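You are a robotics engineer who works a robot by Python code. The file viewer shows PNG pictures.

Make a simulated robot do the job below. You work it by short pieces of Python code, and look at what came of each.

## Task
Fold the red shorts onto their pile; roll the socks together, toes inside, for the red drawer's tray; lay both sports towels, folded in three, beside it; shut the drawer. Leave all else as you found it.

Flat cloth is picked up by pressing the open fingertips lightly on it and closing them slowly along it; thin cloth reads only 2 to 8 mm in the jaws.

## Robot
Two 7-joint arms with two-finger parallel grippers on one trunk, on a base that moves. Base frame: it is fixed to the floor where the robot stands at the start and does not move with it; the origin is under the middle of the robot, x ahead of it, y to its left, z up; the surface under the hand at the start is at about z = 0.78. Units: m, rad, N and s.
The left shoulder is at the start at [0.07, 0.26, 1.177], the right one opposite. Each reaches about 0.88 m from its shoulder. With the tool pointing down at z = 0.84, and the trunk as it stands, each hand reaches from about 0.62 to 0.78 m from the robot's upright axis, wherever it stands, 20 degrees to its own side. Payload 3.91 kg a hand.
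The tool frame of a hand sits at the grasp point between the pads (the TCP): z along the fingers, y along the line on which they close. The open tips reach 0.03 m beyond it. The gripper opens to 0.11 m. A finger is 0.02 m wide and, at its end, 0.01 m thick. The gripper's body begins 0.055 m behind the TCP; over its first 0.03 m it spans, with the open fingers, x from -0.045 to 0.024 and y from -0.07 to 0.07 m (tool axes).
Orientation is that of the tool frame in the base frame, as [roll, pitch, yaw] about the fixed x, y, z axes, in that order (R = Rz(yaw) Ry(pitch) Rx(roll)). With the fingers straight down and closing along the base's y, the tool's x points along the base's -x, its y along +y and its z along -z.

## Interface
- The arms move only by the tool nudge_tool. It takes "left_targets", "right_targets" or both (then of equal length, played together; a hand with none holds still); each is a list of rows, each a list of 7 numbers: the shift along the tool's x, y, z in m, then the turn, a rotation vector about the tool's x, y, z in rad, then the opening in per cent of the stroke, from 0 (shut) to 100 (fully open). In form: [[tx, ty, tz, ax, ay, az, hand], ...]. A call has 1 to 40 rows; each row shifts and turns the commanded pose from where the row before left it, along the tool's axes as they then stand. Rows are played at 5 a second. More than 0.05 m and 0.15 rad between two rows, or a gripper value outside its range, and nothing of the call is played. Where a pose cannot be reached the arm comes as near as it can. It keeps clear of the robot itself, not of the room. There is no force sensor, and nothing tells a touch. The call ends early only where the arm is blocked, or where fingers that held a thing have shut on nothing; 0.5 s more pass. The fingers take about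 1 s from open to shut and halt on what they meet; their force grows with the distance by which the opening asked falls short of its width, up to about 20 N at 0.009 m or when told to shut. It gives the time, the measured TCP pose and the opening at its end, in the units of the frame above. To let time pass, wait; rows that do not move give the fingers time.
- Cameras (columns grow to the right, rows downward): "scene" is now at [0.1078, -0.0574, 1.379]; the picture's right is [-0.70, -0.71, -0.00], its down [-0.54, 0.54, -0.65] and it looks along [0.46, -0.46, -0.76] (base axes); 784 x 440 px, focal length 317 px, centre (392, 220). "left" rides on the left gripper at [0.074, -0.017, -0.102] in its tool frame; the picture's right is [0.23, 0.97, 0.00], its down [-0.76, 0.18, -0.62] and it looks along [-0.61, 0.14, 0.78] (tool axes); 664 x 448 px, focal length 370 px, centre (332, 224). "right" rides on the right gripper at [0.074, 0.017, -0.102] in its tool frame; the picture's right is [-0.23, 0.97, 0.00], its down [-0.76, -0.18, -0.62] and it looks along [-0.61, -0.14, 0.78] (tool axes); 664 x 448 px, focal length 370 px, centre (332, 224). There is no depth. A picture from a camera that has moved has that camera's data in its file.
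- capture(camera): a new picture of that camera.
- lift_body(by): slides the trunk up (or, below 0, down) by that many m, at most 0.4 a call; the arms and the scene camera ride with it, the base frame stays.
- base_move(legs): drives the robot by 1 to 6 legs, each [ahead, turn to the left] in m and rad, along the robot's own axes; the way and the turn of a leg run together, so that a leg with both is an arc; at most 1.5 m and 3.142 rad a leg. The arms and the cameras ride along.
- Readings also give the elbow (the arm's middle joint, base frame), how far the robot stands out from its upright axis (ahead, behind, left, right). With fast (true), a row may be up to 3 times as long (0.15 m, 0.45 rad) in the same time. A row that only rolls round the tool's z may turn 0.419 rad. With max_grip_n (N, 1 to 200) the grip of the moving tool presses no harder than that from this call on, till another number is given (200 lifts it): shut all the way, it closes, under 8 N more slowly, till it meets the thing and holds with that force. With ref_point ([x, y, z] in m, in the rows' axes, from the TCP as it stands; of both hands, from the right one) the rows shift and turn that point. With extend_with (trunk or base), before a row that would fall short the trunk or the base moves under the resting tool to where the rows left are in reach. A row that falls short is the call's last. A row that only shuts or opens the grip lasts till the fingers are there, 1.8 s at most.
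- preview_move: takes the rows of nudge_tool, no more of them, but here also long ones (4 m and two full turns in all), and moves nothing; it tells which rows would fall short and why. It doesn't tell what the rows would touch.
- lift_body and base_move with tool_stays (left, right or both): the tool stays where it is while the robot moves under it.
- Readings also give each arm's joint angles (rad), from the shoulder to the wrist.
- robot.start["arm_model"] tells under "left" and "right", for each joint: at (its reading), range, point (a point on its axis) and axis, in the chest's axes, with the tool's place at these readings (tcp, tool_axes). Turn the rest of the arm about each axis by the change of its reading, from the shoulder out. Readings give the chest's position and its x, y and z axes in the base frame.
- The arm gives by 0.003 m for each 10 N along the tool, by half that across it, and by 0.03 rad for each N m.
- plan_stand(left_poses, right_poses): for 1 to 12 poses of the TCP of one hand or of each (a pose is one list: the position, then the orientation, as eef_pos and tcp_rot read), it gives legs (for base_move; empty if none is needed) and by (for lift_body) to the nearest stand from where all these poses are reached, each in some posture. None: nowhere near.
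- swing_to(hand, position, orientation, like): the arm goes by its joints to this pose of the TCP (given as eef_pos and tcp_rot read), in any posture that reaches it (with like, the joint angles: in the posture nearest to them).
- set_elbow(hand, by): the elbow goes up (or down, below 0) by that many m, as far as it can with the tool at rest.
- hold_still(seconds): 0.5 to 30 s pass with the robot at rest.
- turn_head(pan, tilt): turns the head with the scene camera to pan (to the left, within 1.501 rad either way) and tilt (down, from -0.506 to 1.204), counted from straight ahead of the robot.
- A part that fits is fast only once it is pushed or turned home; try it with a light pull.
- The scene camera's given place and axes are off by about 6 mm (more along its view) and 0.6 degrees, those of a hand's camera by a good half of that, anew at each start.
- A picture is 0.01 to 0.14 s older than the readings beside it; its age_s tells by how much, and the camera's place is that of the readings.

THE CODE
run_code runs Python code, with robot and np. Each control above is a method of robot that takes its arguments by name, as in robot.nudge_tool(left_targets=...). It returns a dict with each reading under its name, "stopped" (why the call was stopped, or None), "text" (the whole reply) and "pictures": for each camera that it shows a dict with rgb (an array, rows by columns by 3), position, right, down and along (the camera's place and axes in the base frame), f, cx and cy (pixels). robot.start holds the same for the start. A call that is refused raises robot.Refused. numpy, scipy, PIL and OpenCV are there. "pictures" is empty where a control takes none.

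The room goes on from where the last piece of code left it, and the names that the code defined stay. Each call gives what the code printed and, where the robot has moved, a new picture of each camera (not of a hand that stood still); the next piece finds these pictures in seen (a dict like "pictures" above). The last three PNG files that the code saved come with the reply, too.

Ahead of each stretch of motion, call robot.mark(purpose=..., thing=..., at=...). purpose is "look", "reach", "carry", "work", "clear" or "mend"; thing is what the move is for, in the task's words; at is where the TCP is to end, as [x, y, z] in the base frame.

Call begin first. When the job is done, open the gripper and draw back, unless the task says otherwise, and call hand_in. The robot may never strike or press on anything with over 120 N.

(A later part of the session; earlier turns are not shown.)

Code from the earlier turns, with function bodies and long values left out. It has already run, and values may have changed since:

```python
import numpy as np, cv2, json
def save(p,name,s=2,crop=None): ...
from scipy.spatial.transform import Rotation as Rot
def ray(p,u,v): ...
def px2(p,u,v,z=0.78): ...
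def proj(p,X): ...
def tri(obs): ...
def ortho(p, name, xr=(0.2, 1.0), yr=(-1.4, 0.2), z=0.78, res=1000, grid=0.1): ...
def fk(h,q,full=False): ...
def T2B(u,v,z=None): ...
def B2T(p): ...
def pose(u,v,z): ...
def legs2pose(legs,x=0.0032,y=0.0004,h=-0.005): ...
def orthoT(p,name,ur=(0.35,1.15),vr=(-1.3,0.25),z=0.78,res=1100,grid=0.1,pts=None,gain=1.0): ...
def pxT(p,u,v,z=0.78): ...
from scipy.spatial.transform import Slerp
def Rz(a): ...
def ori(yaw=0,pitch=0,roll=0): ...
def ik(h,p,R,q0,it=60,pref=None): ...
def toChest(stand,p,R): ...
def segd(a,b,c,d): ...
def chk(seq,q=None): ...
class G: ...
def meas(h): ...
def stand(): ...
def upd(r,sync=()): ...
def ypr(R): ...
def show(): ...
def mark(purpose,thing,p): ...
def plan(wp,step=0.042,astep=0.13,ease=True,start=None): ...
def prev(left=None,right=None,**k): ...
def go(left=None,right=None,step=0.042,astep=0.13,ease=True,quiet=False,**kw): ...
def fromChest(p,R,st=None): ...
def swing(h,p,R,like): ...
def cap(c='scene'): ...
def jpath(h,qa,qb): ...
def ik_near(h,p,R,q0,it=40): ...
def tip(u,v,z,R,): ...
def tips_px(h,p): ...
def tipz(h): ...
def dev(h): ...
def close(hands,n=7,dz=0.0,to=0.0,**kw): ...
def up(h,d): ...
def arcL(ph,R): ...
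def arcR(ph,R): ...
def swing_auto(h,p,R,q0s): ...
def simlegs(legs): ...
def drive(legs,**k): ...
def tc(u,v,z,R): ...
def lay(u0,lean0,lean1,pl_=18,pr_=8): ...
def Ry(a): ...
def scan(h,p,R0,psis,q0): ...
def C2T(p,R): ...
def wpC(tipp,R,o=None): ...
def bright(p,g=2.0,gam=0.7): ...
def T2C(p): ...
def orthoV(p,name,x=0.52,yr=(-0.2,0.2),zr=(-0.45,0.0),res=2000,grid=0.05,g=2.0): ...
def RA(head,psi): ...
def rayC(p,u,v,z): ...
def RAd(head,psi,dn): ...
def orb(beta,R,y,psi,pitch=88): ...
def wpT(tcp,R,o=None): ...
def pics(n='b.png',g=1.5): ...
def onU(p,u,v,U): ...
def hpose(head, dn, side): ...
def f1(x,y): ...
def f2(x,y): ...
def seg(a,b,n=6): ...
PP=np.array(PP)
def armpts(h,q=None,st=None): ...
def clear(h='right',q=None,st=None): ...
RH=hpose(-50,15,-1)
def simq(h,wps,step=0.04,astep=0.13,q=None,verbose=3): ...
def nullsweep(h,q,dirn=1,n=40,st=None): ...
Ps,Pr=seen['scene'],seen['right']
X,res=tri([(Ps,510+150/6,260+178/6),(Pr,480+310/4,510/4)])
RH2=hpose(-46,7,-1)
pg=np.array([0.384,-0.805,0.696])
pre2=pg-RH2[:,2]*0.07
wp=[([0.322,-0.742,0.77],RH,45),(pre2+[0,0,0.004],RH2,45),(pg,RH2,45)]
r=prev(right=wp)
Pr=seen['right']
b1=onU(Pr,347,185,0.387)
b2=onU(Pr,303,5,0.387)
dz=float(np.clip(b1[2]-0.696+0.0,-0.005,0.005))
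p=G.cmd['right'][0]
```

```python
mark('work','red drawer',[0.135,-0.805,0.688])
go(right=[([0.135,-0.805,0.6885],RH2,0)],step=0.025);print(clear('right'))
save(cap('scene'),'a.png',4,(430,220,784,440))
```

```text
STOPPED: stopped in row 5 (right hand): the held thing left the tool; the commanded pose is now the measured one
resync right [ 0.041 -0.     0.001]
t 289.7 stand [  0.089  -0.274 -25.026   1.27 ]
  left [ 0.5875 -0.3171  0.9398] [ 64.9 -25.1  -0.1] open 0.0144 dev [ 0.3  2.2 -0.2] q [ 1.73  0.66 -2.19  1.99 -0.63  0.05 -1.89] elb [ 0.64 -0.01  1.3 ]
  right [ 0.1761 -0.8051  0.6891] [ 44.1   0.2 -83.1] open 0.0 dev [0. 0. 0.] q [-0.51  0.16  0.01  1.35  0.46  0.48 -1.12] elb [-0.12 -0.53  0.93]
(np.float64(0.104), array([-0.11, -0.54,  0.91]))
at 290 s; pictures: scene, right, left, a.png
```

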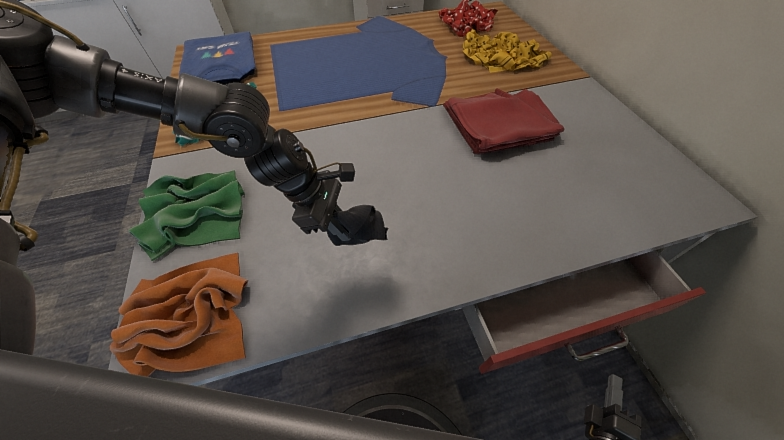

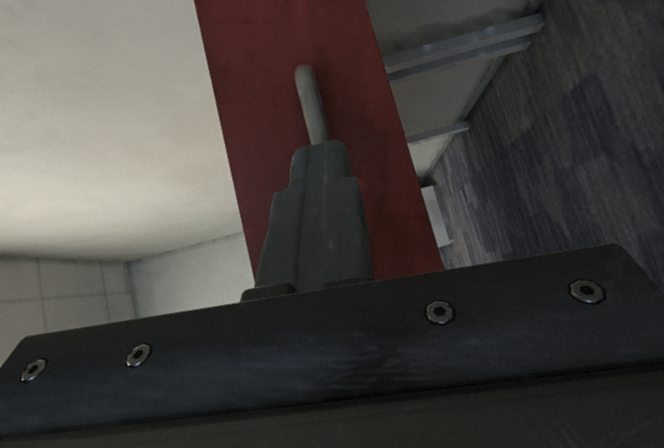

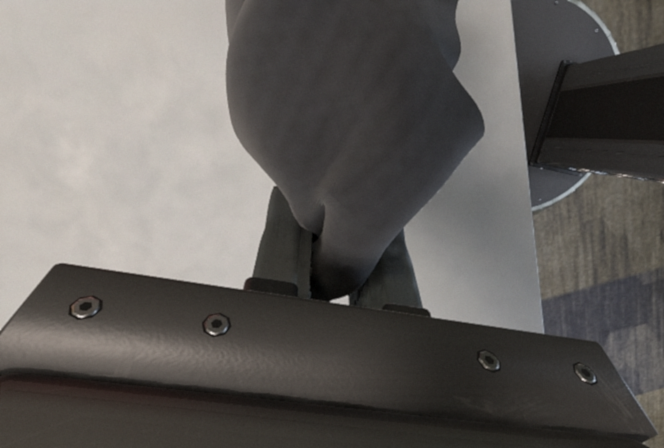

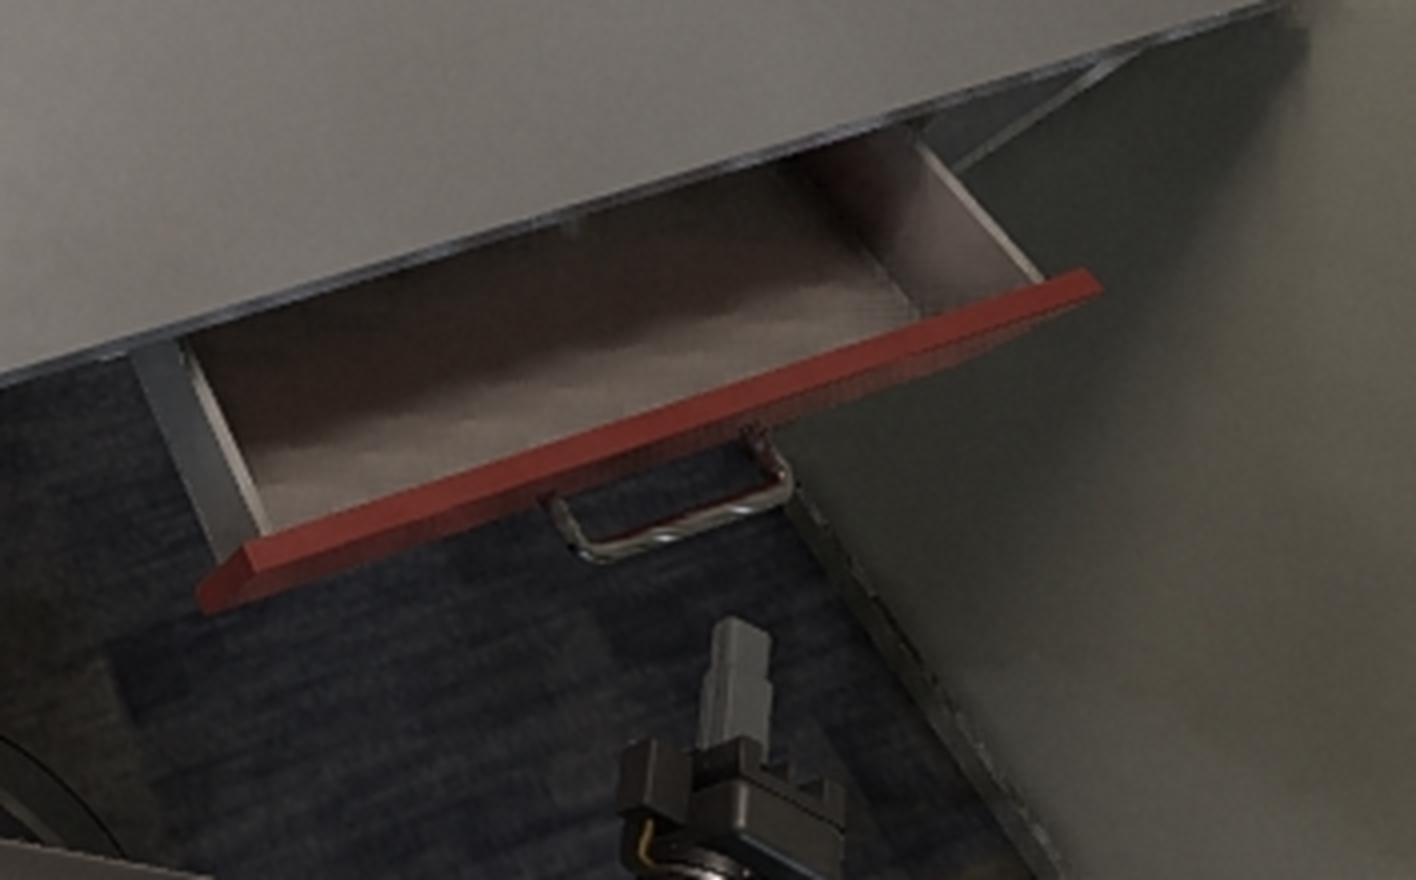

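```python
Ps=cap('scene');Pr=seen['right']
X,res=tri([(Ps,430+785/4,220+490/4),(Pr,304,72)]);print('right corner',B2T(X),res)
for z in (0.689,0.696): print(pxT(Ps,430+590/4,220+553/4,z),pxT(Ps,430+690/4,220+527/4,z))
for z in (0.735,0.745): print('front top',pxT(Ps,430+252/4,220+572/4,z),pxT(Ps,430+1102/4,220+290/4,z),pxT(Ps,430+243/4,220+543/4,z))
def hook(a,b):
    a,b=np.radians([a,b]);z=np.array([np.cos(a)*np.cos(b),-np.sin(b),-np.sin(a)*np.cos(b)]);y=np.array([-np.sin(a),0,-np.cos(a)]);return np.array([np.cross(y,z),y,z]).T
def camclear(p,R):
    c=p+R@[0.074,0.017,-0.102];return (np.linalg.norm(PP-c,axis=1).min()-0.03).round(3)
for a,b in ((55,40),(62,40)):
    RK=hook(a,b);print(a,b)
    pb=np.array([0.252,-0.797,0.689])-RK[:,2]*0.005
    simq('right',[(pb-RK[:,2]*0.06,RK,25),(pb,RK,25),(pb+[-0.24,0,0],RK,0)],verbose=2);print(camclear(pb+[-0.24,0,0],RK))
```

```text
right corner [ 0.24806641 -0.9036346   0.68969853] [array([-1.8, -0.2]), array([-4.4, -4.4])]
[ 0.24874446 -0.77648014  0.689     ] [ 0.24472823 -0.84075862  0.689     ]
[ 0.24838152 -0.77237672  0.696     ] [ 0.24440149 -0.83607589  0.696     ]
front top [ 0.28877439 -0.57002982  0.735     ] [ 0.28886443 -1.13968847  0.735     ] [ 0.30341321 -0.57204009  0.735     ]
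front top [ 0.28767545 -0.56662413  0.745     ] [ 0.28776426 -1.12848672  0.745     ] [ 0.30211393 -0.56860689  0.745     ]
55 40
0 0.0 [-0.53  0.17 -0.    1.41  0.46  0.42 -1.17] 0.1 elb [-0.13 -0.53  0.93] wr [ 0.05 -0.66  0.72]
2 0.0 [-0.61  0.2  -0.06  1.61  0.48  0.2  -1.34] 0.097 elb [-0.16 -0.53  0.95] wr [ 0.05 -0.65  0.76]
4 0.0 [-0.64  0.21 -0.1   1.75  0.49 -0.01 -1.51] 0.094 elb [-0.17 -0.53  0.95] wr [ 0.07 -0.64  0.79]
6 0.0 [-0.63  0.21 -0.13  1.84  0.52 -0.21 -1.69] 0.095 elb [-0.16 -0.53  0.95] wr [ 0.09 -0.63  0.82]
8 0.0 [-0.59  0.2  -0.15  1.9   0.56 -0.4  -1.89] 0.099 elb [-0.15 -0.53  0.94] wr [ 0.11 -0.63  0.83]
10 0.0 [-0.52  0.17 -0.17  1.93  0.64 -0.58 -2.11] 0.108 elb [-0.13 -0.52  0.93] wr [ 0.14 -0.63  0.85]
12 0.0 [-0.4   0.2  -0.14  1.73  0.54 -0.54 -1.99] 0.092 elb [-0.09 -0.56  0.92] wr [ 0.17 -0.67  0.81]
14 0.0 [-0.42  0.21 -0.14  1.73  0.53 -0.53 -1.97] 0.088 elb [-0.1  -0.56  0.92] wr [ 0.16 -0.67  0.81]
16 0.0 [-0.48  0.24 -0.12  1.76  0.51 -0.5  -1.93] 0.078 elb [-0.12 -0.56  0.93] wr [ 0.13 -0.67  0.81]
18 0.0 [-0.6   0.29 -0.08  1.79  0.48 -0.44 -1.85] 0.064 elb [-0.17 -0.56  0.95] wr [ 0.08 -0.67  0.81]
20 0.0 [-0.77  0.34 -0.03  1.79  0.44 -0.32 -1.73] 0.045 elb [-0.22 -0.56  0.99] wr [ 0.   -0.67  0.81]
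22 0.0 [-0.92  0.38  0.02  1.74  0.43 -0.16 -1.61] 0.022 elb [-0.25 -0.56  1.03] wr [-0.07 -0.67  0.81]
0.095
62 40
0 0.0 [-0.53  0.17 -0.    1.41  0.46  0.42 -1.17] 0.1 elb [-0.13 -0.53  0.93] wr [ 0.05 -0.66  0.72]
2 0.0 [-0.61  0.2  -0.06  1.61  0.48  0.19 -1.34] 0.095 elb [-0.16 -0.53  0.95] wr [ 0.05 -0.65  0.76]
4 0.0 [-0.64  0.21 -0.1   1.75  0.49 -0.03 -1.51] 0.092 elb [-0.17 -0.53  0.95] wr [ 0.07 -0.64  0.79]
6 0.0 [-0.63  0.21 -0.13  1.85  0.52 -0.23 -1.7 ] 0.093 elb [-0.16 -0.53  0.95] wr [ 0.09 -0.63  0.82]
8 0.0 [-0.59  0.19 -0.15  1.92  0.57 -0.43 -1.91] 0.102 elb [-0.15 -0.53  0.94] wr [ 0.11 -0.63  0.84]
10 0.0 [-0.52  0.15 -0.16  1.95  0.66 -0.61 -2.15] 0.113 elb [-0.12 -0.52  0.93] wr [ 0.14 -0.63  0.85]
12 0.0 [-0.43  0.13 -0.16  1.89  0.71 -0.68 -2.28] 0.118 elb [-0.09 -0.53  0.92] wr [ 0.17 -0.64  0.85]
14 0.0 [-0.37  0.17 -0.14  1.74  0.61 -0.65 -2.16] 0.102 elb [-0.08 -0.55  0.91] wr [ 0.18 -0.67  0.82]
16 0.0 [-0.41  0.19 -0.12  1.76  0.59 -0.64 -2.13] 0.097 elb [-0.09 -0.55  0.92] wr [ 0.16 -0.67  0.82]
18 0.0 [-0.51  0.23 -0.1   1.8   0.55 -0.6  -2.06] 0.082 elb [-0.13 -0.55  0.93] wr [ 0.12 -0.67  0.82]
20 0.0 [-0.66  0.29 -0.05  1.83  0.49 -0.52 -1.94] 0.05 elb [-0.18 -0.55  0.96] wr [ 0.06 -0.67  0.82]
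22 0.0 [-0.86  0.35  0.01  1.81  0.43 -0.36 -1.78] 0.041 elb [-0.24 -0.55  1.01] wr [-0.03 -0.67  0.82]
0.081
at 290 s; pictures: none, as the robot has not moved
```

```python
save(bright(Ps,2.5),'a.png',6,(470,240,690,350))
print(pxT(Ps,430+570/4,220+228/4,0.66),pxT(Ps,430+570/4,220+228/4,0.69))
def simst(h,st,poses,q,verbose=1):
    q=np.array(q,float)
    for i,(p,R) in enumerate(poses):
        q,e=ik_near(h,*toChest(st,p,R),q,it=25)
        a=armpts(h,q,st)
        if i%verbose==0: print(i,round(e,3),q.round(2),clear(h,q,st)[0],'elb',a[1].round(2),'wr',a[3].round(2))
    return q
def arc(st,d,turn,n=8):
    out=[]
    for t in np.linspace(0,1,n+1)[1:]:
        a=np.radians(turn*t);h=np.radians(st[2]);L=d*t*(np.sinc(a/2/np.pi))
        out.append((st[0]+L*np.cos(h+a/2),st[1]+L*np.sin(h+a/2),st[2]+turn*t,st[3]))
    return out
for d,turn in ((0.14,-35),(0.12,-45)):
    q=np.array(G.st['right_joint angles']);print('---',d,turn)
    for st in arc(stand(),d,turn): q,e=ik_near('right',*toChest(st,*meas('right')),q)
    print(np.round(st,3),q.round(2),e,clear('right',q,st))
    RK=hook(60,35);pb=np.array([0.248,-0.800,0.689])-RK[:,2]*0.005
    poses=[(p,R) for p,R,o in plan({'right':[(pb-RK[:,2]*0.06,RK,25),(pb,RK,25),(pb+[-0.26,0,0],RK,0)]})['right'][1]]
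    simst('right',st,poses,q,3)
```

```text
[ 0.4363756  -0.90808176  0.66      ] [ 0.42788977 -0.88622851  0.69      ]
--- 0.14 -35
[  0.191  -0.368 -60.026   1.27 ] [-0.36  0.26 -0.38  1.38  0.22  0.48 -1.35] 2.450153635622285e-16 (np.float64(0.118), array([-0.11, -0.52,  0.95]))
0 0.0 [-0.39  0.28 -0.4   1.44  0.22  0.42 -1.38] 0.116 elb [-0.14 -0.51  0.92] wr [ 0.04 -0.67  0.72]
3 0.0 [-0.46  0.34 -0.45  1.69  0.25  0.09 -1.57] 0.088 elb [-0.17 -0.5   0.93] wr [ 0.05 -0.65  0.78]
6 0.0 [-0.47  0.35 -0.49  1.85  0.28 -0.22 -1.78] 0.077 elb [-0.17 -0.5   0.94] wr [ 0.07 -0.65  0.82]
9 0.0 [-0.44  0.31 -0.52  1.94  0.35 -0.5  -2.03] 0.083 elb [-0.15 -0.5   0.93] wr [ 0.1  -0.65  0.85]
12 0.0 [-0.38  0.2  -0.56  1.96  0.51 -0.74 -2.37] 0.105 elb [-0.11 -0.49  0.91] wr [ 0.14 -0.65  0.87]
15 0.0 [-0.26  0.19 -0.54  1.74  0.4  -0.67 -2.25] 0.105 elb [-0.08 -0.52  0.9 ] wr [ 0.17 -0.69  0.83]
18 0.0 [-0.31  0.25 -0.51  1.79  0.36 -0.65 -2.19] 0.084 elb [-0.11 -0.52  0.91] wr [ 0.14 -0.69  0.83]
21 0.0 [-0.42  0.4  -0.44  1.85  0.25 -0.58 -2.04] 0.036 elb [-0.18 -0.52  0.94] wr [ 0.06 -0.69  0.83]
24 0.0 [-0.63  0.64 -0.31  1.85  0.16 -0.37 -1.81] 0.031 elb [-0.27 -0.53  1.  ] wr [-0.07 -0.69  0.83]
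--- 0.12 -45
[  0.168  -0.361 -70.026   1.27 ] [-0.2   0.22 -0.51  1.3   0.12  0.42 -1.41] 4.634662334509809e-16 (np.float64(0.122), array([ 0.02, -0.64,  0.73]))
0 0.0 [-0.22  0.24 -0.52  1.36  0.13  0.36 -1.44] 0.117 elb [-0.14 -0.49  0.9 ] wr [ 0.04 -0.67  0.72]
3 0.0 [-0.28  0.3  -0.58  1.62  0.16  0.01 -1.61] 0.088 elb [-0.17 -0.48  0.91] wr [ 0.05 -0.65  0.78]
6 0.0 [-0.28  0.3  -0.62  1.77  0.2  -0.3  -1.8 ] 0.077 elb [-0.17 -0.48  0.91] wr [ 0.07 -0.65  0.82]
9 0.0 [-0.25  0.25 -0.67  1.84  0.29 -0.58 -2.05] 0.083 elb [-0.15 -0.48  0.9 ] wr [ 0.1  -0.65  0.85]
12 0.0 [-0.19  0.16 -0.73  1.84  0.49 -0.8  -2.37] 0.105 elb [-0.11 -0.48  0.9 ] wr [ 0.14 -0.65  0.87]
15 0.0 [-0.09  0.12 -0.7   1.6   0.36 -0.7  -2.25] 0.107 elb [-0.08 -0.51  0.89] wr [ 0.17 -0.69  0.83]
18 0.0 [-0.13  0.18 -0.67  1.66  0.32 -0.7  -2.21] 0.084 elb [-0.11 -0.51  0.89] wr [ 0.14 -0.69  0.83]
21 0.0 [-0.22  0.34 -0.58  1.76  0.19 -0.66 -2.09] 0.036 elb [-0.17 -0.5   0.91] wr [ 0.06 -0.69  0.83]
24 0.0 [-0.37  0.61 -0.45  1.82  0.03 -0.48 -1.86] 0.038 elb [-0.27 -0.5   0.96] wr [-0.07 -0.69  0.83]
at 290 s; pictures: a.png
```

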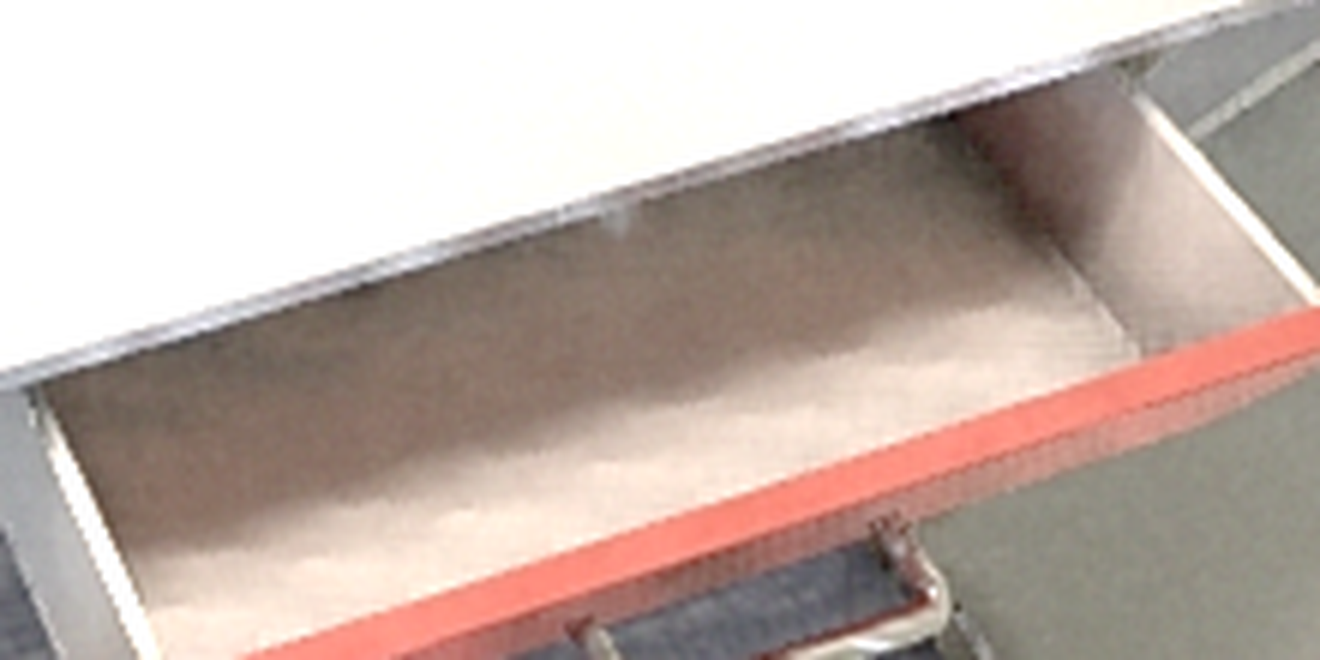

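```python
def boxpts(lo,hi,n=6):
    g=[np.linspace(a,b,n) for a,b in zip(lo,hi)];return np.array(np.meshgrid(*g)).reshape(3,-1).T
def handpts(op=0.028):
    P=[boxpts([-0.045,-0.07,-0.09],[0.024,0.07,-0.055],8)]
    for s in (1,-1):
        P+= [boxpts([-0.01,s*op/2,0.005],[0.01,s*(op/2+0.01),0.03],4),boxpts([-0.012,s*op/2,-0.055],[0.012,s*(op/2+0.017),0.005],5)]
    return np.vstack(P)
HP=handpts(0.026)
def boxd(P,lo,hi):
    d=np.maximum(np.array(lo)-P,P-np.array(hi));return (np.linalg.norm(np.maximum(d,0),axis=1)+np.minimum(d.max(1),0)).min()
st2=arc(stand(),0.14,-35)[-1]
for a in (45,52,60):
  for b in (25,35,45):
    RK=hook(a,b);pb=np.array([0.248,-0.795,0.689])-RK[:,2]*0.006
    c1=boxd(HP@RK.T+pb,[0.286,-1.13,0.64],[0.303,-0.565,0.742])
    out=[]
    for d in (0.15,0.2,0.25):
        q,e=ik_near('right',*toChest(st2,pb-[d,0,0],RK),[-0.5,0.3,-0.2,1.8,0.1,-0.4,-1.9]);out.append((clear('right',q,st2)[0],camclear(pb-[d,0,0],RK)))
    print(a,b,round(c1,3),np.round(out,3).tolist())
```

```text
45 25 0.003 [[0.024, 0.09], [0.014, 0.103], [0.015, 0.124]]
45 35 0.004 [[0.047, 0.082], [0.054, 0.099], [0.046, 0.121]]
45 45 0.004 [[0.07, 0.078], [0.076, 0.098], [0.078, 0.122]]
52 25 0.004 [[0.01, 0.078], [0.009, 0.088], [0.005, 0.109]]
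52 35 0.004 [[0.036, 0.069], [0.045, 0.083], [0.041, 0.106]]
52 45 -0.001 [[0.063, 0.065], [0.067, 0.082], [0.079, 0.106]]
60 25 0.005 [[-0.004, 0.068], [0.004, 0.072], [-0.004, 0.094]]
60 35 0.003 [[0.028, 0.057], [0.032, 0.067], [0.039, 0.09]]
60 45 -0.002 [[0.058, 0.052], [0.058, 0.065], [0.069, 0.089]]
at 290 s; pictures: none, as the robot has not moved
```

```python
RK=hook(48,45);pb=np.array([0.248,-0.797,0.689])-RK[:,2]*0.006
mark('mend','red drawer handle',pb)
drive([[0.14,-35]],tool_stays='right');print(clear('right'))
G.op['right']=0
wp=[([0.178,-0.78,0.715],Slerp([0,1],Rot.from_matrix([meas('right')[1],RK]))(0.55).as_matrix(),18),(pb-RK[:,2]*0.055,RK,25)]
q=simq('right',wp+[(pb,RK,25),(pb-[0.25,0,0],RK,0)],verbose=2)
r=prev(right=wp+[(pb,RK,25),(pb-[0.25,0,0],RK,0)])
```

```text
-> 0.191 -0.368 -60.0
t 295.4 stand [  0.189  -0.366 -59.861   1.27 ]
  left [ 0.5731 -0.6855  0.9394] [ 30.  -24.9   0. ] open 0.0138 dev [0. 0. 0.] q [ 1.72  0.66 -2.18  1.99 -0.64  0.05 -1.88] elb [ 0.79 -0.46  1.3 ]
  right [ 0.171  -0.8014  0.6889] [ 43.8   0.3 -83. ] open 0.0 dev [0. 0. 0.] q [-0.38  0.26 -0.39  1.39  0.23  0.48 -1.34] elb [-0.13 -0.51  0.92]
(np.float64(0.121), array([-0.12, -0.51,  0.96]))
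0 0.0 [-0.39  0.28 -0.4   1.43  0.24  0.42 -1.37] 0.119 elb [-0.14 -0.51  0.92] wr [ 0.04 -0.66  0.72]
2 0.0 [-0.43  0.31 -0.43  1.58  0.27  0.22 -1.51] 0.1 elb [-0.15 -0.5   0.93] wr [ 0.05 -0.66  0.75]
4 0.0 [-0.45  0.32 -0.46  1.69  0.32  0.03 -1.68] 0.09 elb [-0.16 -0.49  0.93] wr [ 0.06 -0.65  0.78]
6 0.0 [-0.46  0.29 -0.5   1.77  0.38 -0.13 -1.88] 0.097 elb [-0.15 -0.48  0.93] wr [ 0.08 -0.64  0.8 ]
8 0.0 [-0.45  0.21 -0.55  1.81  0.48 -0.28 -2.12] 0.119 elb [-0.12 -0.47  0.92] wr [ 0.12 -0.62  0.82]
10 0.0 [-0.34  0.15 -0.55  1.69  0.47 -0.31 -2.16] 0.129 elb [-0.09 -0.49  0.91] wr [ 0.15 -0.65  0.8 ]
12 0.0 [-0.31  0.16 -0.54  1.65  0.45 -0.3  -2.13] 0.127 elb [-0.08 -0.5   0.9 ] wr [ 0.15 -0.66  0.79]
14 0.0 [-0.34  0.2  -0.52  1.67  0.44 -0.29 -2.1 ] 0.113 elb [-0.1  -0.5   0.91] wr [ 0.13 -0.66  0.79]
16 0.0 [-0.4   0.28 -0.49  1.72  0.41 -0.26 -2.04] 0.089 elb [-0.14 -0.5   0.92] wr [ 0.09 -0.66  0.79]
18 0.0 [-0.5   0.4  -0.44  1.75  0.37 -0.2  -1.93] 0.067 elb [-0.19 -0.5   0.95] wr [ 0.02 -0.66  0.79]
20 0.0 [-0.63  0.55 -0.35  1.74  0.35 -0.06 -1.78] 0.057 elb [-0.25 -0.5   0.99] wr [-0.07 -0.66  0.79]
23 rows: every row is in reach
at 296 s; pictures: scene, right, left
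```

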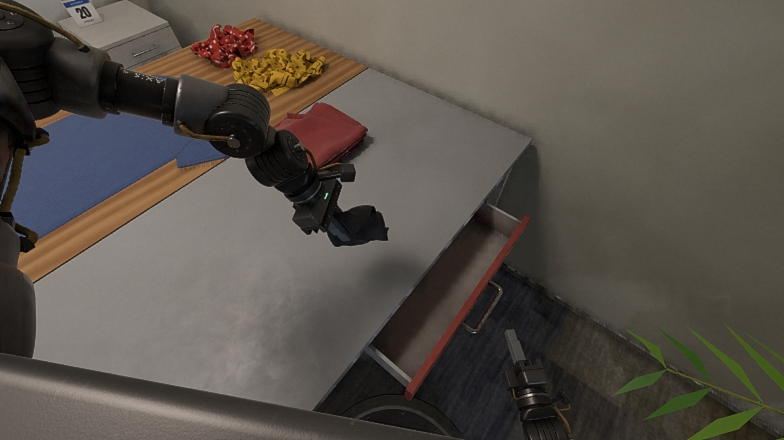

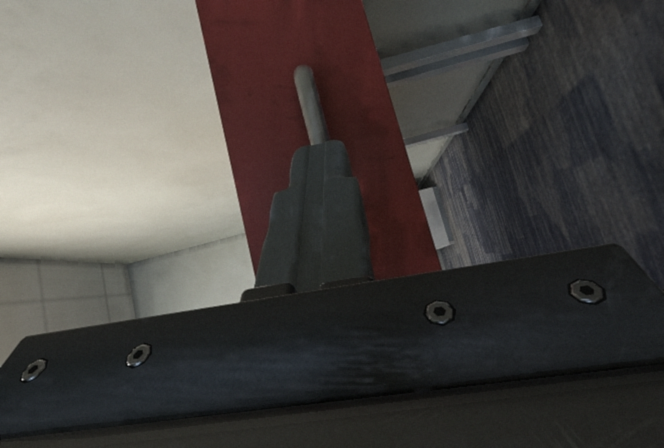

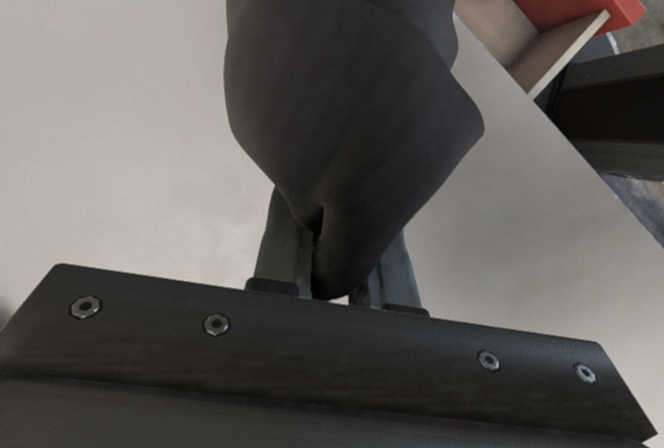

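```python
Ps,Pr=seen['scene'],seen['right']
save(bright(Ps,1.6),'a.png',8,(440,260,540,360))
v=Ps['rgb'].copy()
uv,a=proj(Ps,np.array([T2B(*p) for p in PP]))
for x,y in uv: cv2.circle(v,(int(x),int(y)),2,(255,0,0),-1)
save(v,'b.png',2)
print(onU(Pr,304,72,0.243),pxT(Ps,501,288,0.689),pxT(Ps,476,332,0.689))
```

```text
[ 0.243      -0.89761068  0.68743132] [ 0.24896746 -0.91247289  0.689     ] [ 0.2432179  -0.77285421  0.689     ]
at 296 s; pictures: a.png, b.png
```

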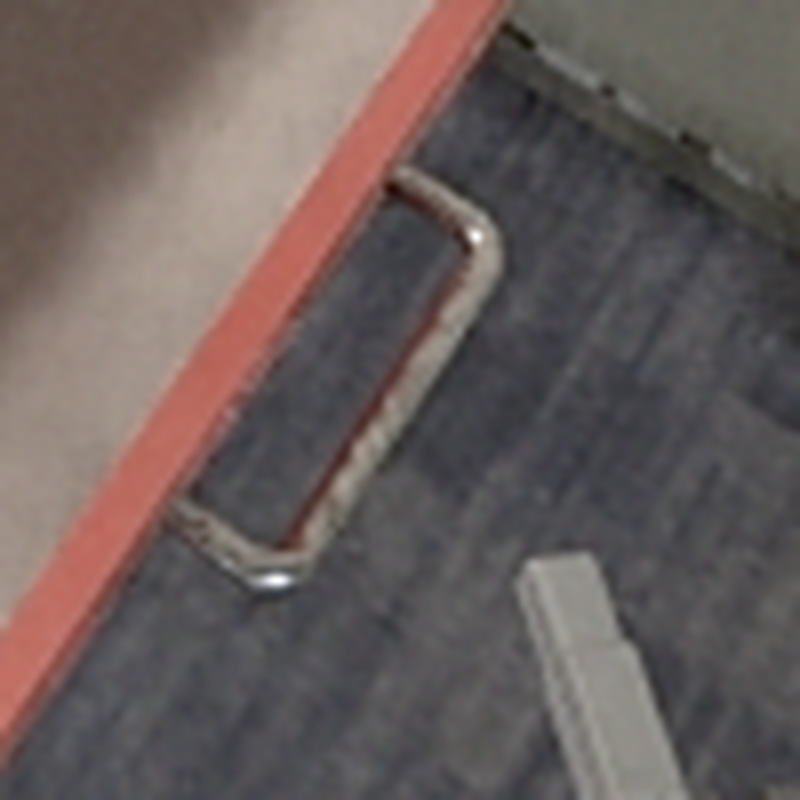

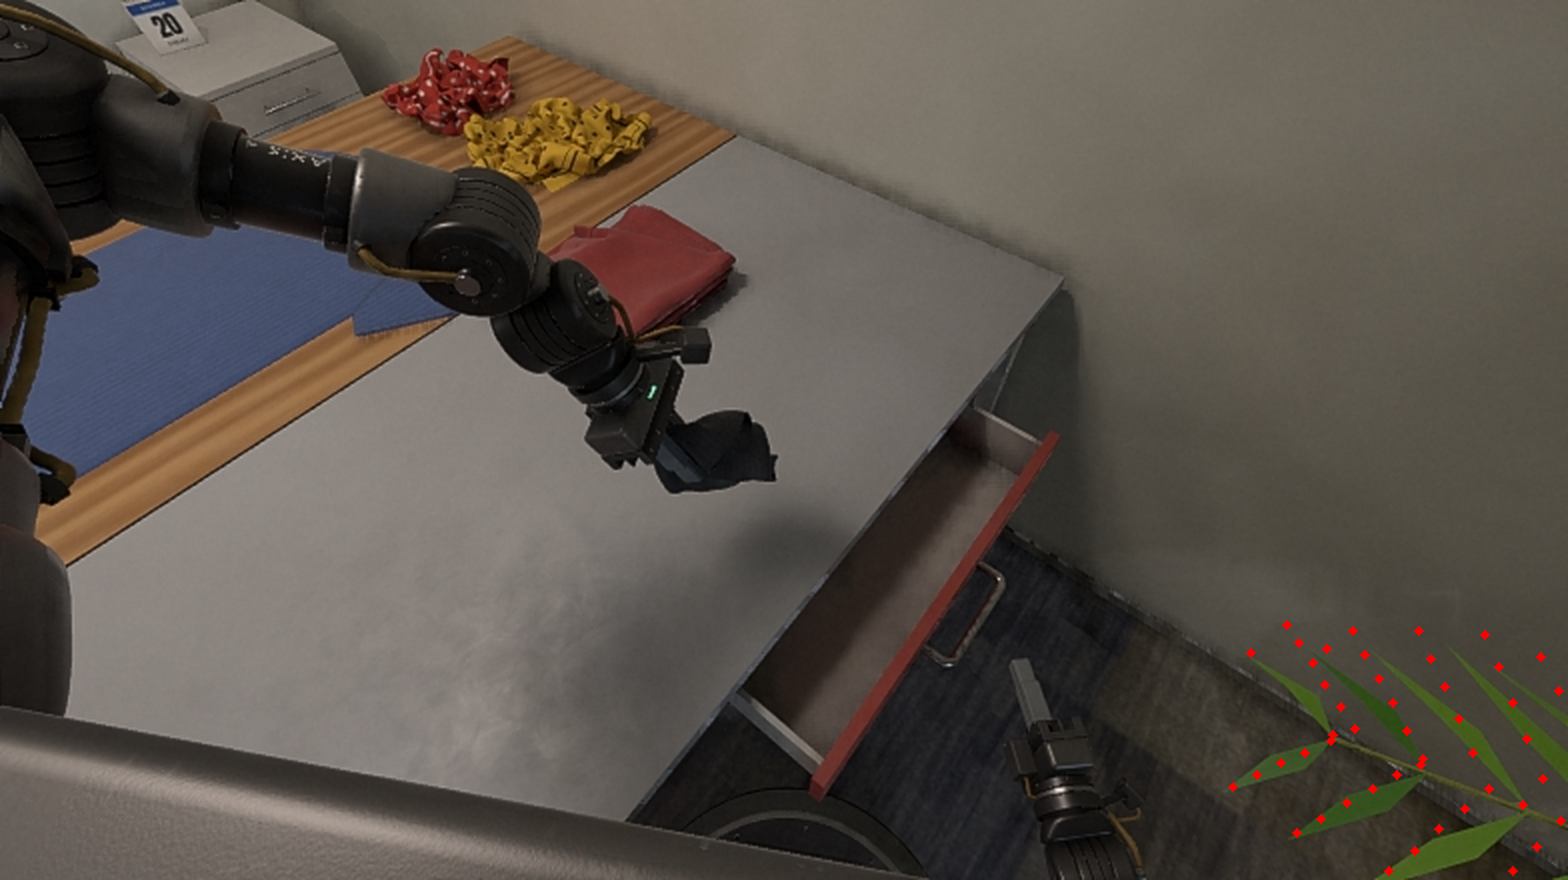

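```python
pb=np.array([0.2435,-0.803,0.689])-RK[:,2]*0.005
wp=[([0.178,-0.78,0.715],Slerp([0,1],Rot.from_matrix([meas('right')[1],RK]))(0.55).as_matrix(),18),(pb-RK[:,2]*0.055,RK,26)]
mark('mend','red drawer handle',pb)
go(right=wp);print(clear('right'))
Pr=cap('right');v=Pr['rgb'].copy()
uv,a=proj(Pr,np.array([T2B(0.2435,x,0.689) for x in np.arange(-0.77,-0.9,-0.01)]))
for x,y in uv: cv2.circle(v,(int(x),int(y)),2,(0,255,0),-1)
save(v,'a.png',1.5)
```

```text
t 298.1 stand [  0.189  -0.366 -59.747   1.27 ]
  left [ 0.5731 -0.6857  0.9392] [ 29.9 -24.9   0. ] open 0.0138 dev [-0.1 -0.2 -0.2] q [ 1.72  0.66 -2.18  1.98 -0.64  0.05 -1.89] elb [ 0.79 -0.46  1.3 ]
  right [ 0.2144 -0.7605  0.7208] [ 56.4 -31.5 -51.8] open 0.027 dev [-0.7  0.   0.3] q [-0.44  0.2  -0.56  1.82  0.5  -0.33 -2.19] elb [-0.12 -0.47  0.92]
(np.float64(0.121), array([ 0.13, -0.63,  0.81]))
at 298 s; pictures: scene, right, a.png
```

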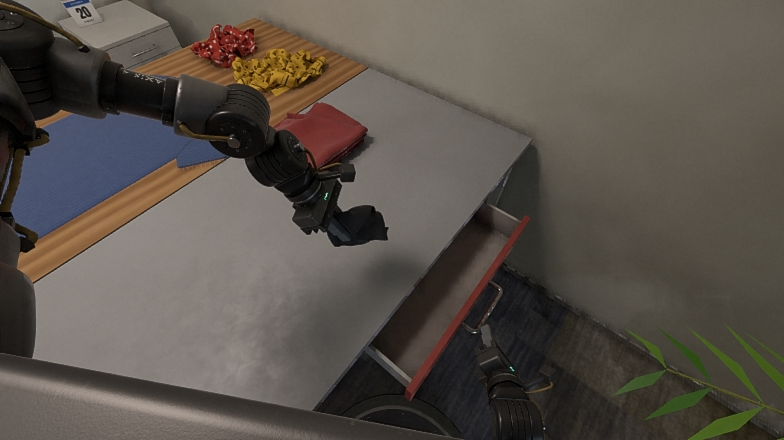

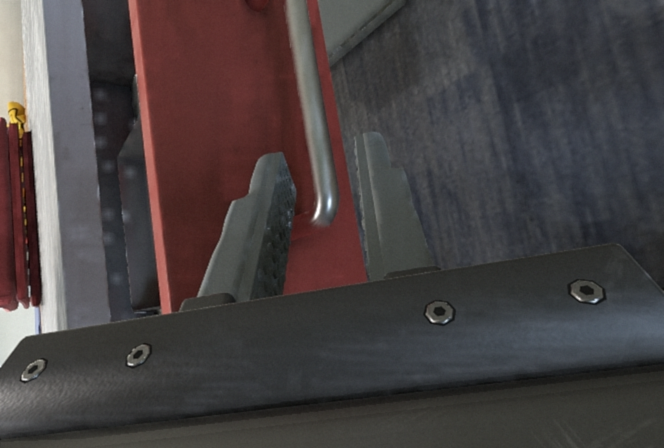

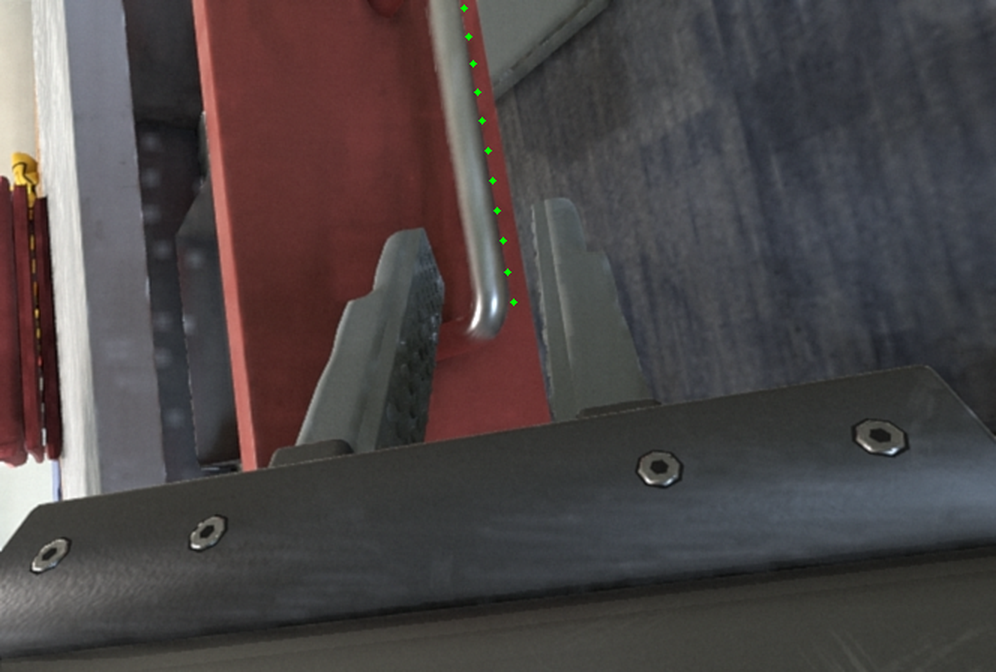

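```python
pb=np.array([0.2465,-0.803,0.6895])-RK[:,2]*0.006
go(right=[(pb,RK,26)],step=0.022)
close(['right'],n=3)
if G.st['right_opening']>0.006 and np.abs(dev('right')).max()<6:
    mark('work','red drawer',pb+[-0.13,0,0])
    d=dev('right')/1000;pb=pb+[0,0,d[2]]
    go(right=[(pb+[-0.05,0,0],RK,0)],step=0.018)
```

```text
t 299.4 stand [  0.189  -0.366 -59.861   1.27 ]
  left [ 0.5731 -0.6857  0.9392] [ 29.9 -24.9   0. ] open 0.0138 dev [-0.1 -0.2 -0.2] q [ 1.72  0.66 -2.18  1.98 -0.64  0.05 -1.89] elb [ 0.79 -0.46  1.3 ]
  right [ 0.2435 -0.7994  0.6927] [ 56.3 -31.5 -51.8] open 0.027 dev [-0.2 -0.6  0. ] q [-0.3   0.16 -0.55  1.64  0.45 -0.31 -2.12] elb [-0.08 -0.51  0.9 ]
closed [('right', 0.0117, array([ 1.9, -0.6,  1.7]))]
t 302.2 stand [  0.189  -0.366 -59.747   1.27 ]
  left [ 0.5741 -0.6862  0.9388] [ 30.  -24.9   0.1] open 0.0138 dev [ 1.  -0.7 -0.6] q [ 1.72  0.66 -2.18  1.98 -0.64  0.05 -1.88] elb [ 0.79 -0.46  1.3 ]
  right [ 0.2002 -0.7998  0.6945] [ 56.7 -31.4 -52.2] open 0.0117 dev [ 6.5 -1.   0.1] q [-0.36  0.26 -0.52  1.7   0.41 -0.28 -2.05] elb [-0.13 -0.51  0.91]
at 302 s; pictures: scene, right
```

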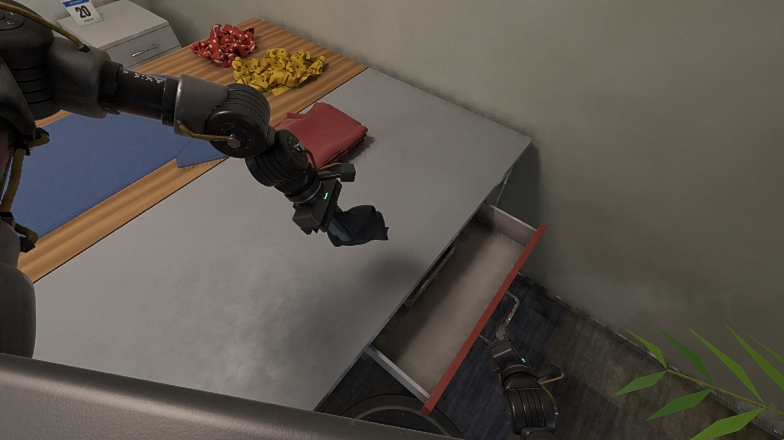

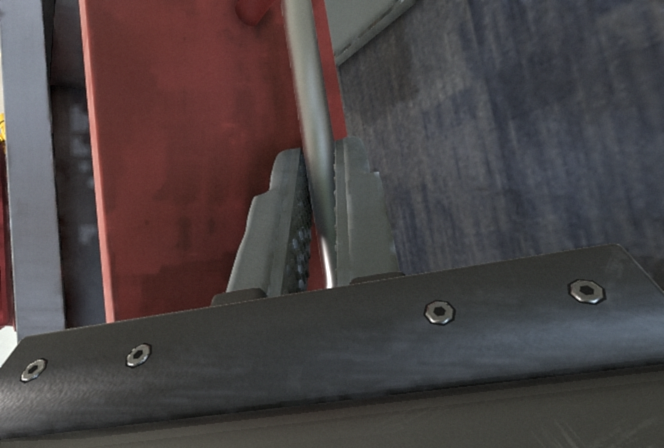

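```python
mark('work','red drawer',pb+[-0.14,0,0])
go(right=[(pb+[-0.14,0,0],RK,0)],step=0.02);print(clear('right'))
Ps=cap('scene');save(bright(Ps,1.8),'a.png',5,(350,180,620,440))
```

```text
t 303.7 stand [  0.189  -0.366 -59.747   1.27 ]
  left [ 0.574  -0.6863  0.9387] [ 30.  -24.9   0.1] open 0.0138 dev [ 0.9 -0.8 -0.7] q [ 1.72  0.66 -2.18  1.98 -0.64  0.05 -1.88] elb [ 0.79 -0.46  1.3 ]
  right [ 0.11   -0.8005  0.6945] [ 56.8 -31.3 -52.2] open 0.0117 dev [ 6.3 -1.7  0.1] q [-0.49  0.43 -0.45  1.75  0.36 -0.2  -1.9 ] elb [-0.2  -0.51  0.95]
(np.float64(0.061), array([ 0.03, -0.68,  0.78]))
at 304 s; pictures: scene, right, a.png
```

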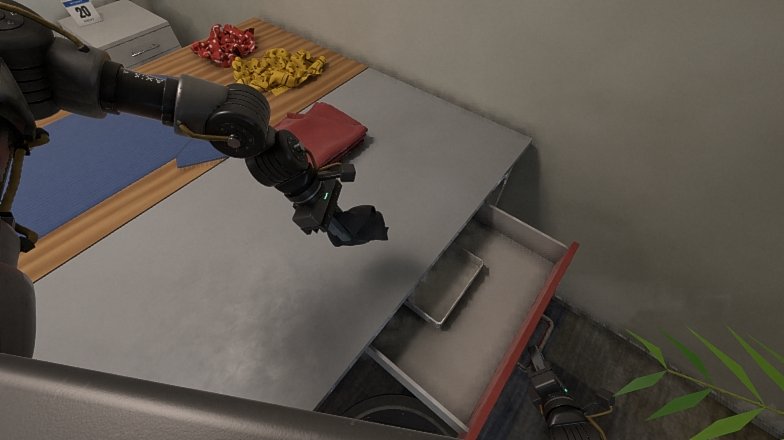

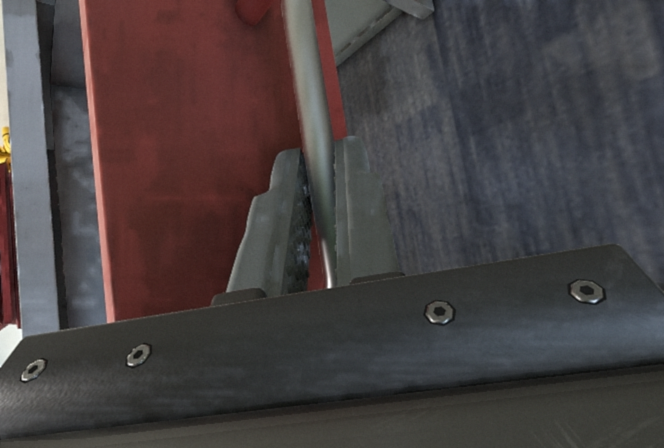

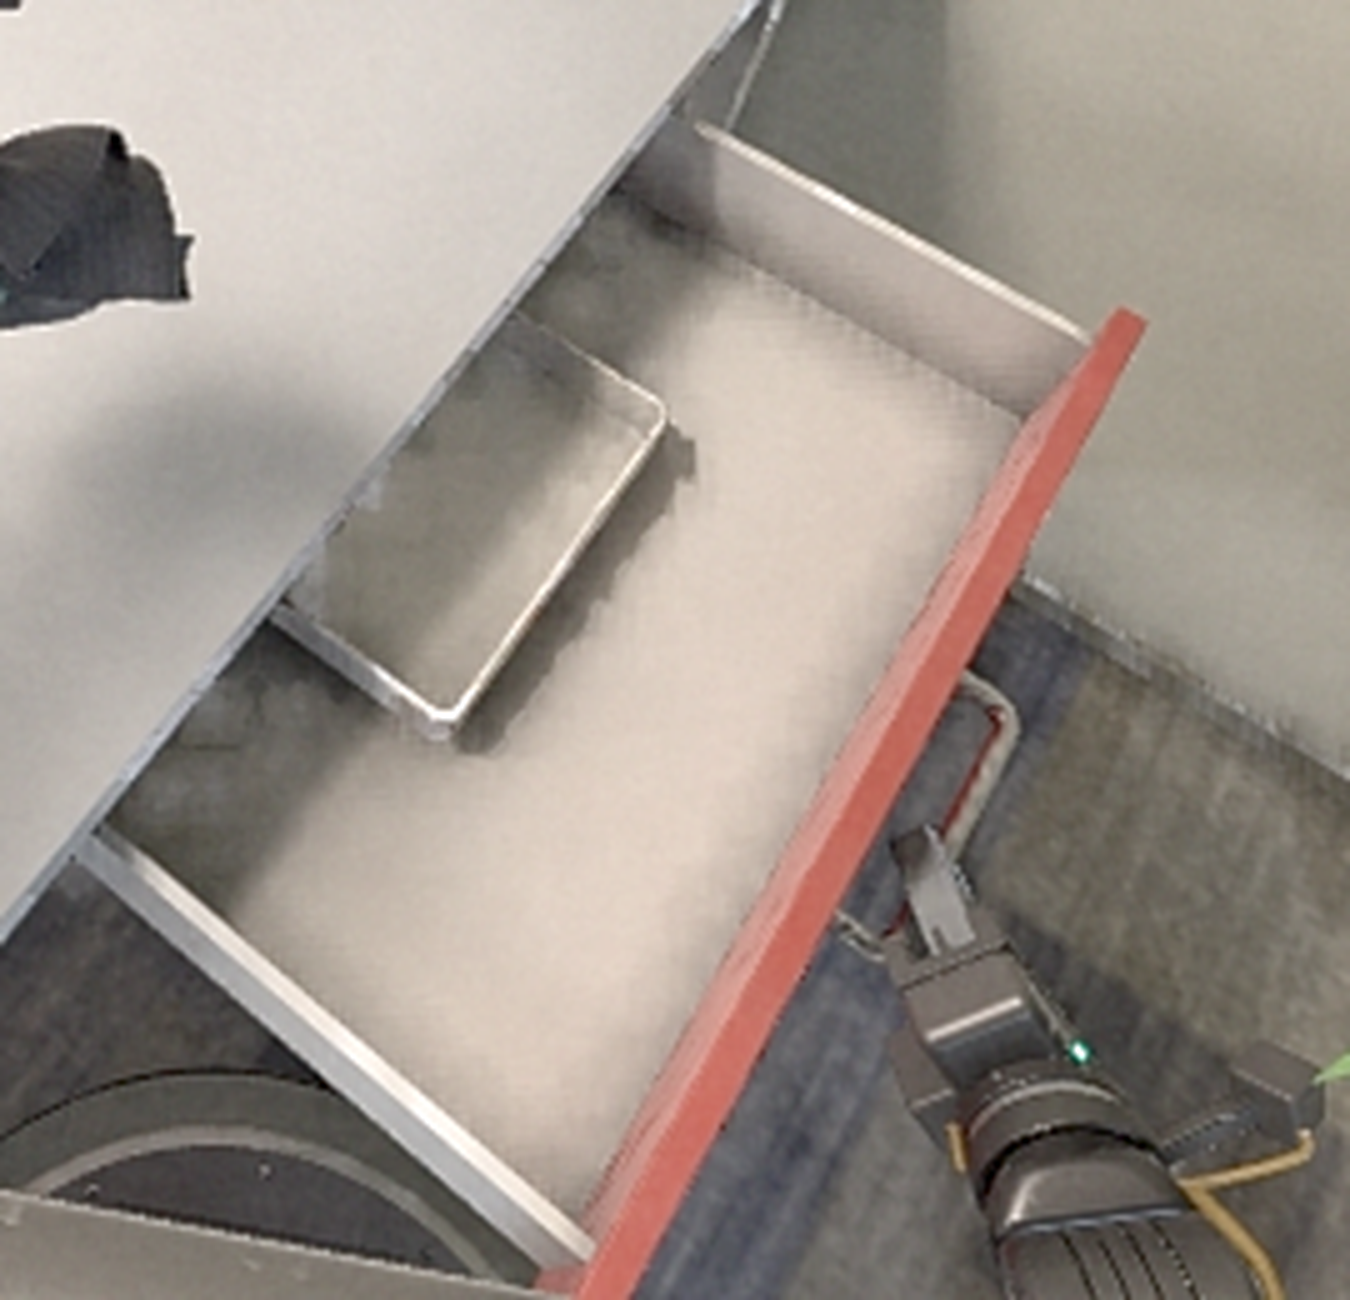

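```python
f=lambda x,y:(350+x/5,180+y/5)
for z in (0.725,0.735,0.745): print('front top',z,pxT(Ps,*f(1147,322),z).round(3),pxT(Ps,*f(1123,306),z).round(3),pxT(Ps,*f(582,1290),z).round(3))
for z in (0.715,0.725,0.735): print('side top',z,pxT(Ps,*f(1088,338),z).round(3),pxT(Ps,*f(695,125),z).round(3),pxT(Ps,*f(100,830),z).round(3),pxT(Ps,*f(588,1245),z).round(3))
for z in (0.64,0.65,0.66): print('floor',z,pxT(Ps,*f(1025,420),z).round(3),pxT(Ps,*f(720,248),z).round(3),pxT(Ps,*f(585,1215),z).round(3))
for z in (0.665,0.675,0.685): print('tray rim',z,pxT(Ps,*f(672,410),z).round(3),pxT(Ps,*f(447,725),z).round(3),pxT(Ps,*f(280,600),z).round(3),pxT(Ps,*f(515,315),z).round(3))
print(pxT(Ps,*f(443,743),0.65))
im=orthoT(Ps,'a.png',(0.05,0.6),(-1.2,-0.5),z=0.65,res=1600,grid=0.05,gain=1.7)
print(B2T(Ps['position']))
```

```text
front top 0.725 [ 0.143 -1.14   0.725] [ 0.157 -1.142  0.725] [ 0.159 -0.572  0.725]
front top 0.735 [ 0.145 -1.131  0.735] [ 0.158 -1.133  0.735] [ 0.16  -0.571  0.735]
front top 0.745 [ 0.146 -1.122  0.745] [ 0.16  -1.124  0.745] [ 0.161 -0.569  0.745]
side top 0.715 [ 0.163 -1.118  0.715] [ 0.403 -1.116  0.715] [ 0.417 -0.586  0.715] [ 0.163 -0.588  0.715]
side top 0.725 [ 0.164 -1.11   0.725] [ 0.401 -1.108  0.725] [ 0.415 -0.584  0.725] [ 0.164 -0.586  0.725]
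side top 0.735 [ 0.166 -1.101  0.735] [ 0.399 -1.099  0.735] [ 0.412 -0.583  0.735] [ 0.166 -0.584  0.735]
floor 0.64 [ 0.161 -1.106  0.64 ] [ 0.357 -1.103  0.64 ] [ 0.16  -0.608  0.64 ]
floor 0.65 [ 0.162 -1.098  0.65 ] [ 0.356 -1.096  0.65 ] [ 0.161 -0.606  0.65 ]
floor 0.66 [ 0.164 -1.091  0.66 ] [ 0.355 -1.088  0.66 ] [ 0.162 -0.605  0.66 ]
tray rim 0.665 [ 0.323 -0.968  0.665] [ 0.324 -0.74   0.665] [ 0.429 -0.74   0.665] [ 0.426 -0.966  0.665]
tray rim 0.675 [ 0.322 -0.962  0.675] [ 0.323 -0.737  0.675] [ 0.427 -0.737  0.675] [ 0.424 -0.96   0.675]
tray rim 0.685 [ 0.321 -0.956  0.685] [ 0.322 -0.734  0.685] [ 0.425 -0.733  0.685] [ 0.422 -0.954  0.685]
[ 0.3216201  -0.73644751  0.65      ]
[ 0.26243927 -0.47182248  1.4656    ]
at 304 s; pictures: a.png
```

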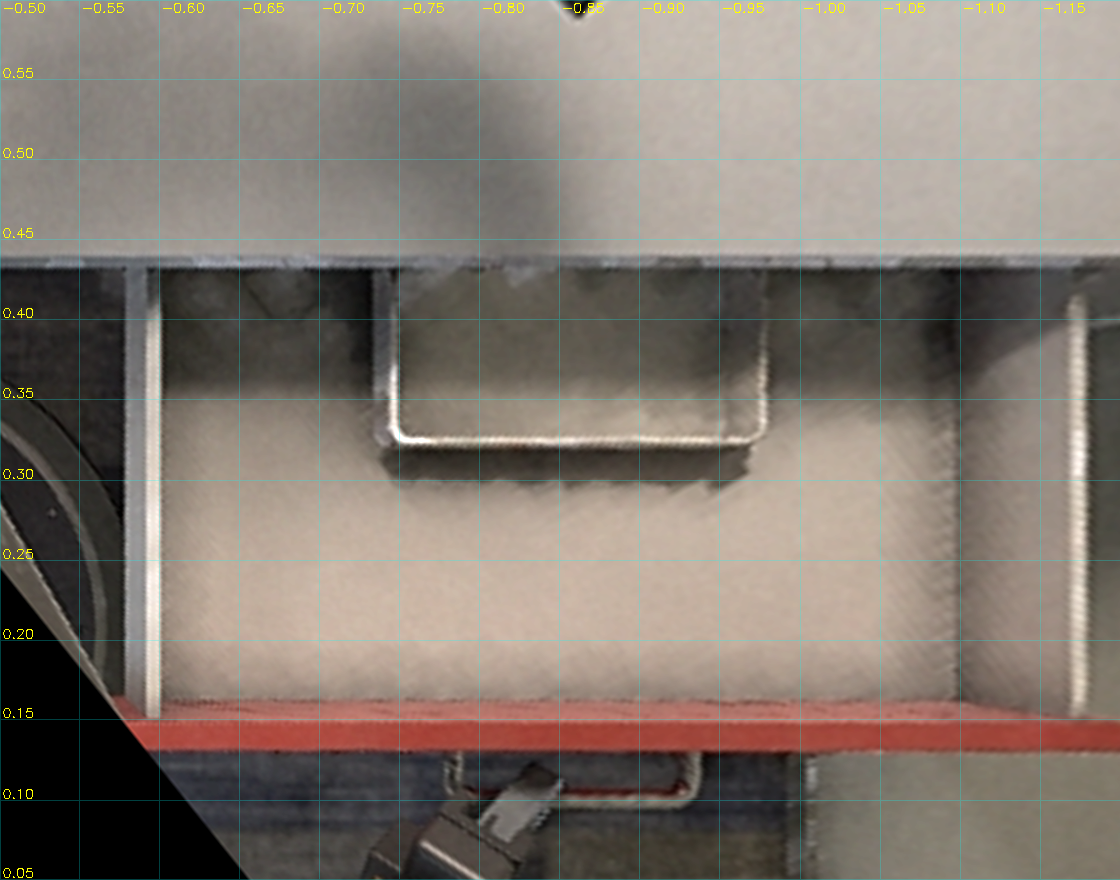

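```python
mark('work','red drawer',pb+[-0.22,0,0])
for d in (0.18,0.22):
    go(right=[(pb+[-d,0,0],RK,0)],step=0.016,ease=False,quiet=True);print(d,dev('right'),G.st['right_opening'],clear('right'))
    if dev('right')[0]>9 or G.last.get('stopped'): break
show()
Ps=cap('scene');im=orthoT(Ps,'a.png',(0.0,0.55),(-1.2,-0.5),z=0.655,res=1600,grid=0.05,gain=1.7)
```

```text
0.18 [ 6.3 -2.   0.1] 0.0117 (np.float64(0.061), array([-0.  , -0.69,  0.77]))
0.22 [ 6.4 -2.2  0.1] 0.0117 (np.float64(0.057), array([-0.16, -0.53,  1.08]))
t 305.7 stand [  0.189  -0.366 -59.747   1.27 ]
  left [ 0.574  -0.6865  0.9387] [ 30.  -24.9   0.1] open 0.0138 dev [ 0.8 -1.1 -0.7] q [ 1.72  0.66 -2.18  1.98 -0.64  0.05 -1.89] elb [ 0.79 -0.46  1.3 ]
  right [ 0.03   -0.8009  0.6945] [ 56.7 -31.3 -52.3] open 0.0117 dev [ 6.4 -2.2  0.1] q [-0.61  0.55 -0.36  1.74  0.33 -0.07 -1.78] elb [-0.25 -0.51  0.98]
at 306 s; pictures: scene, right, a.png
```

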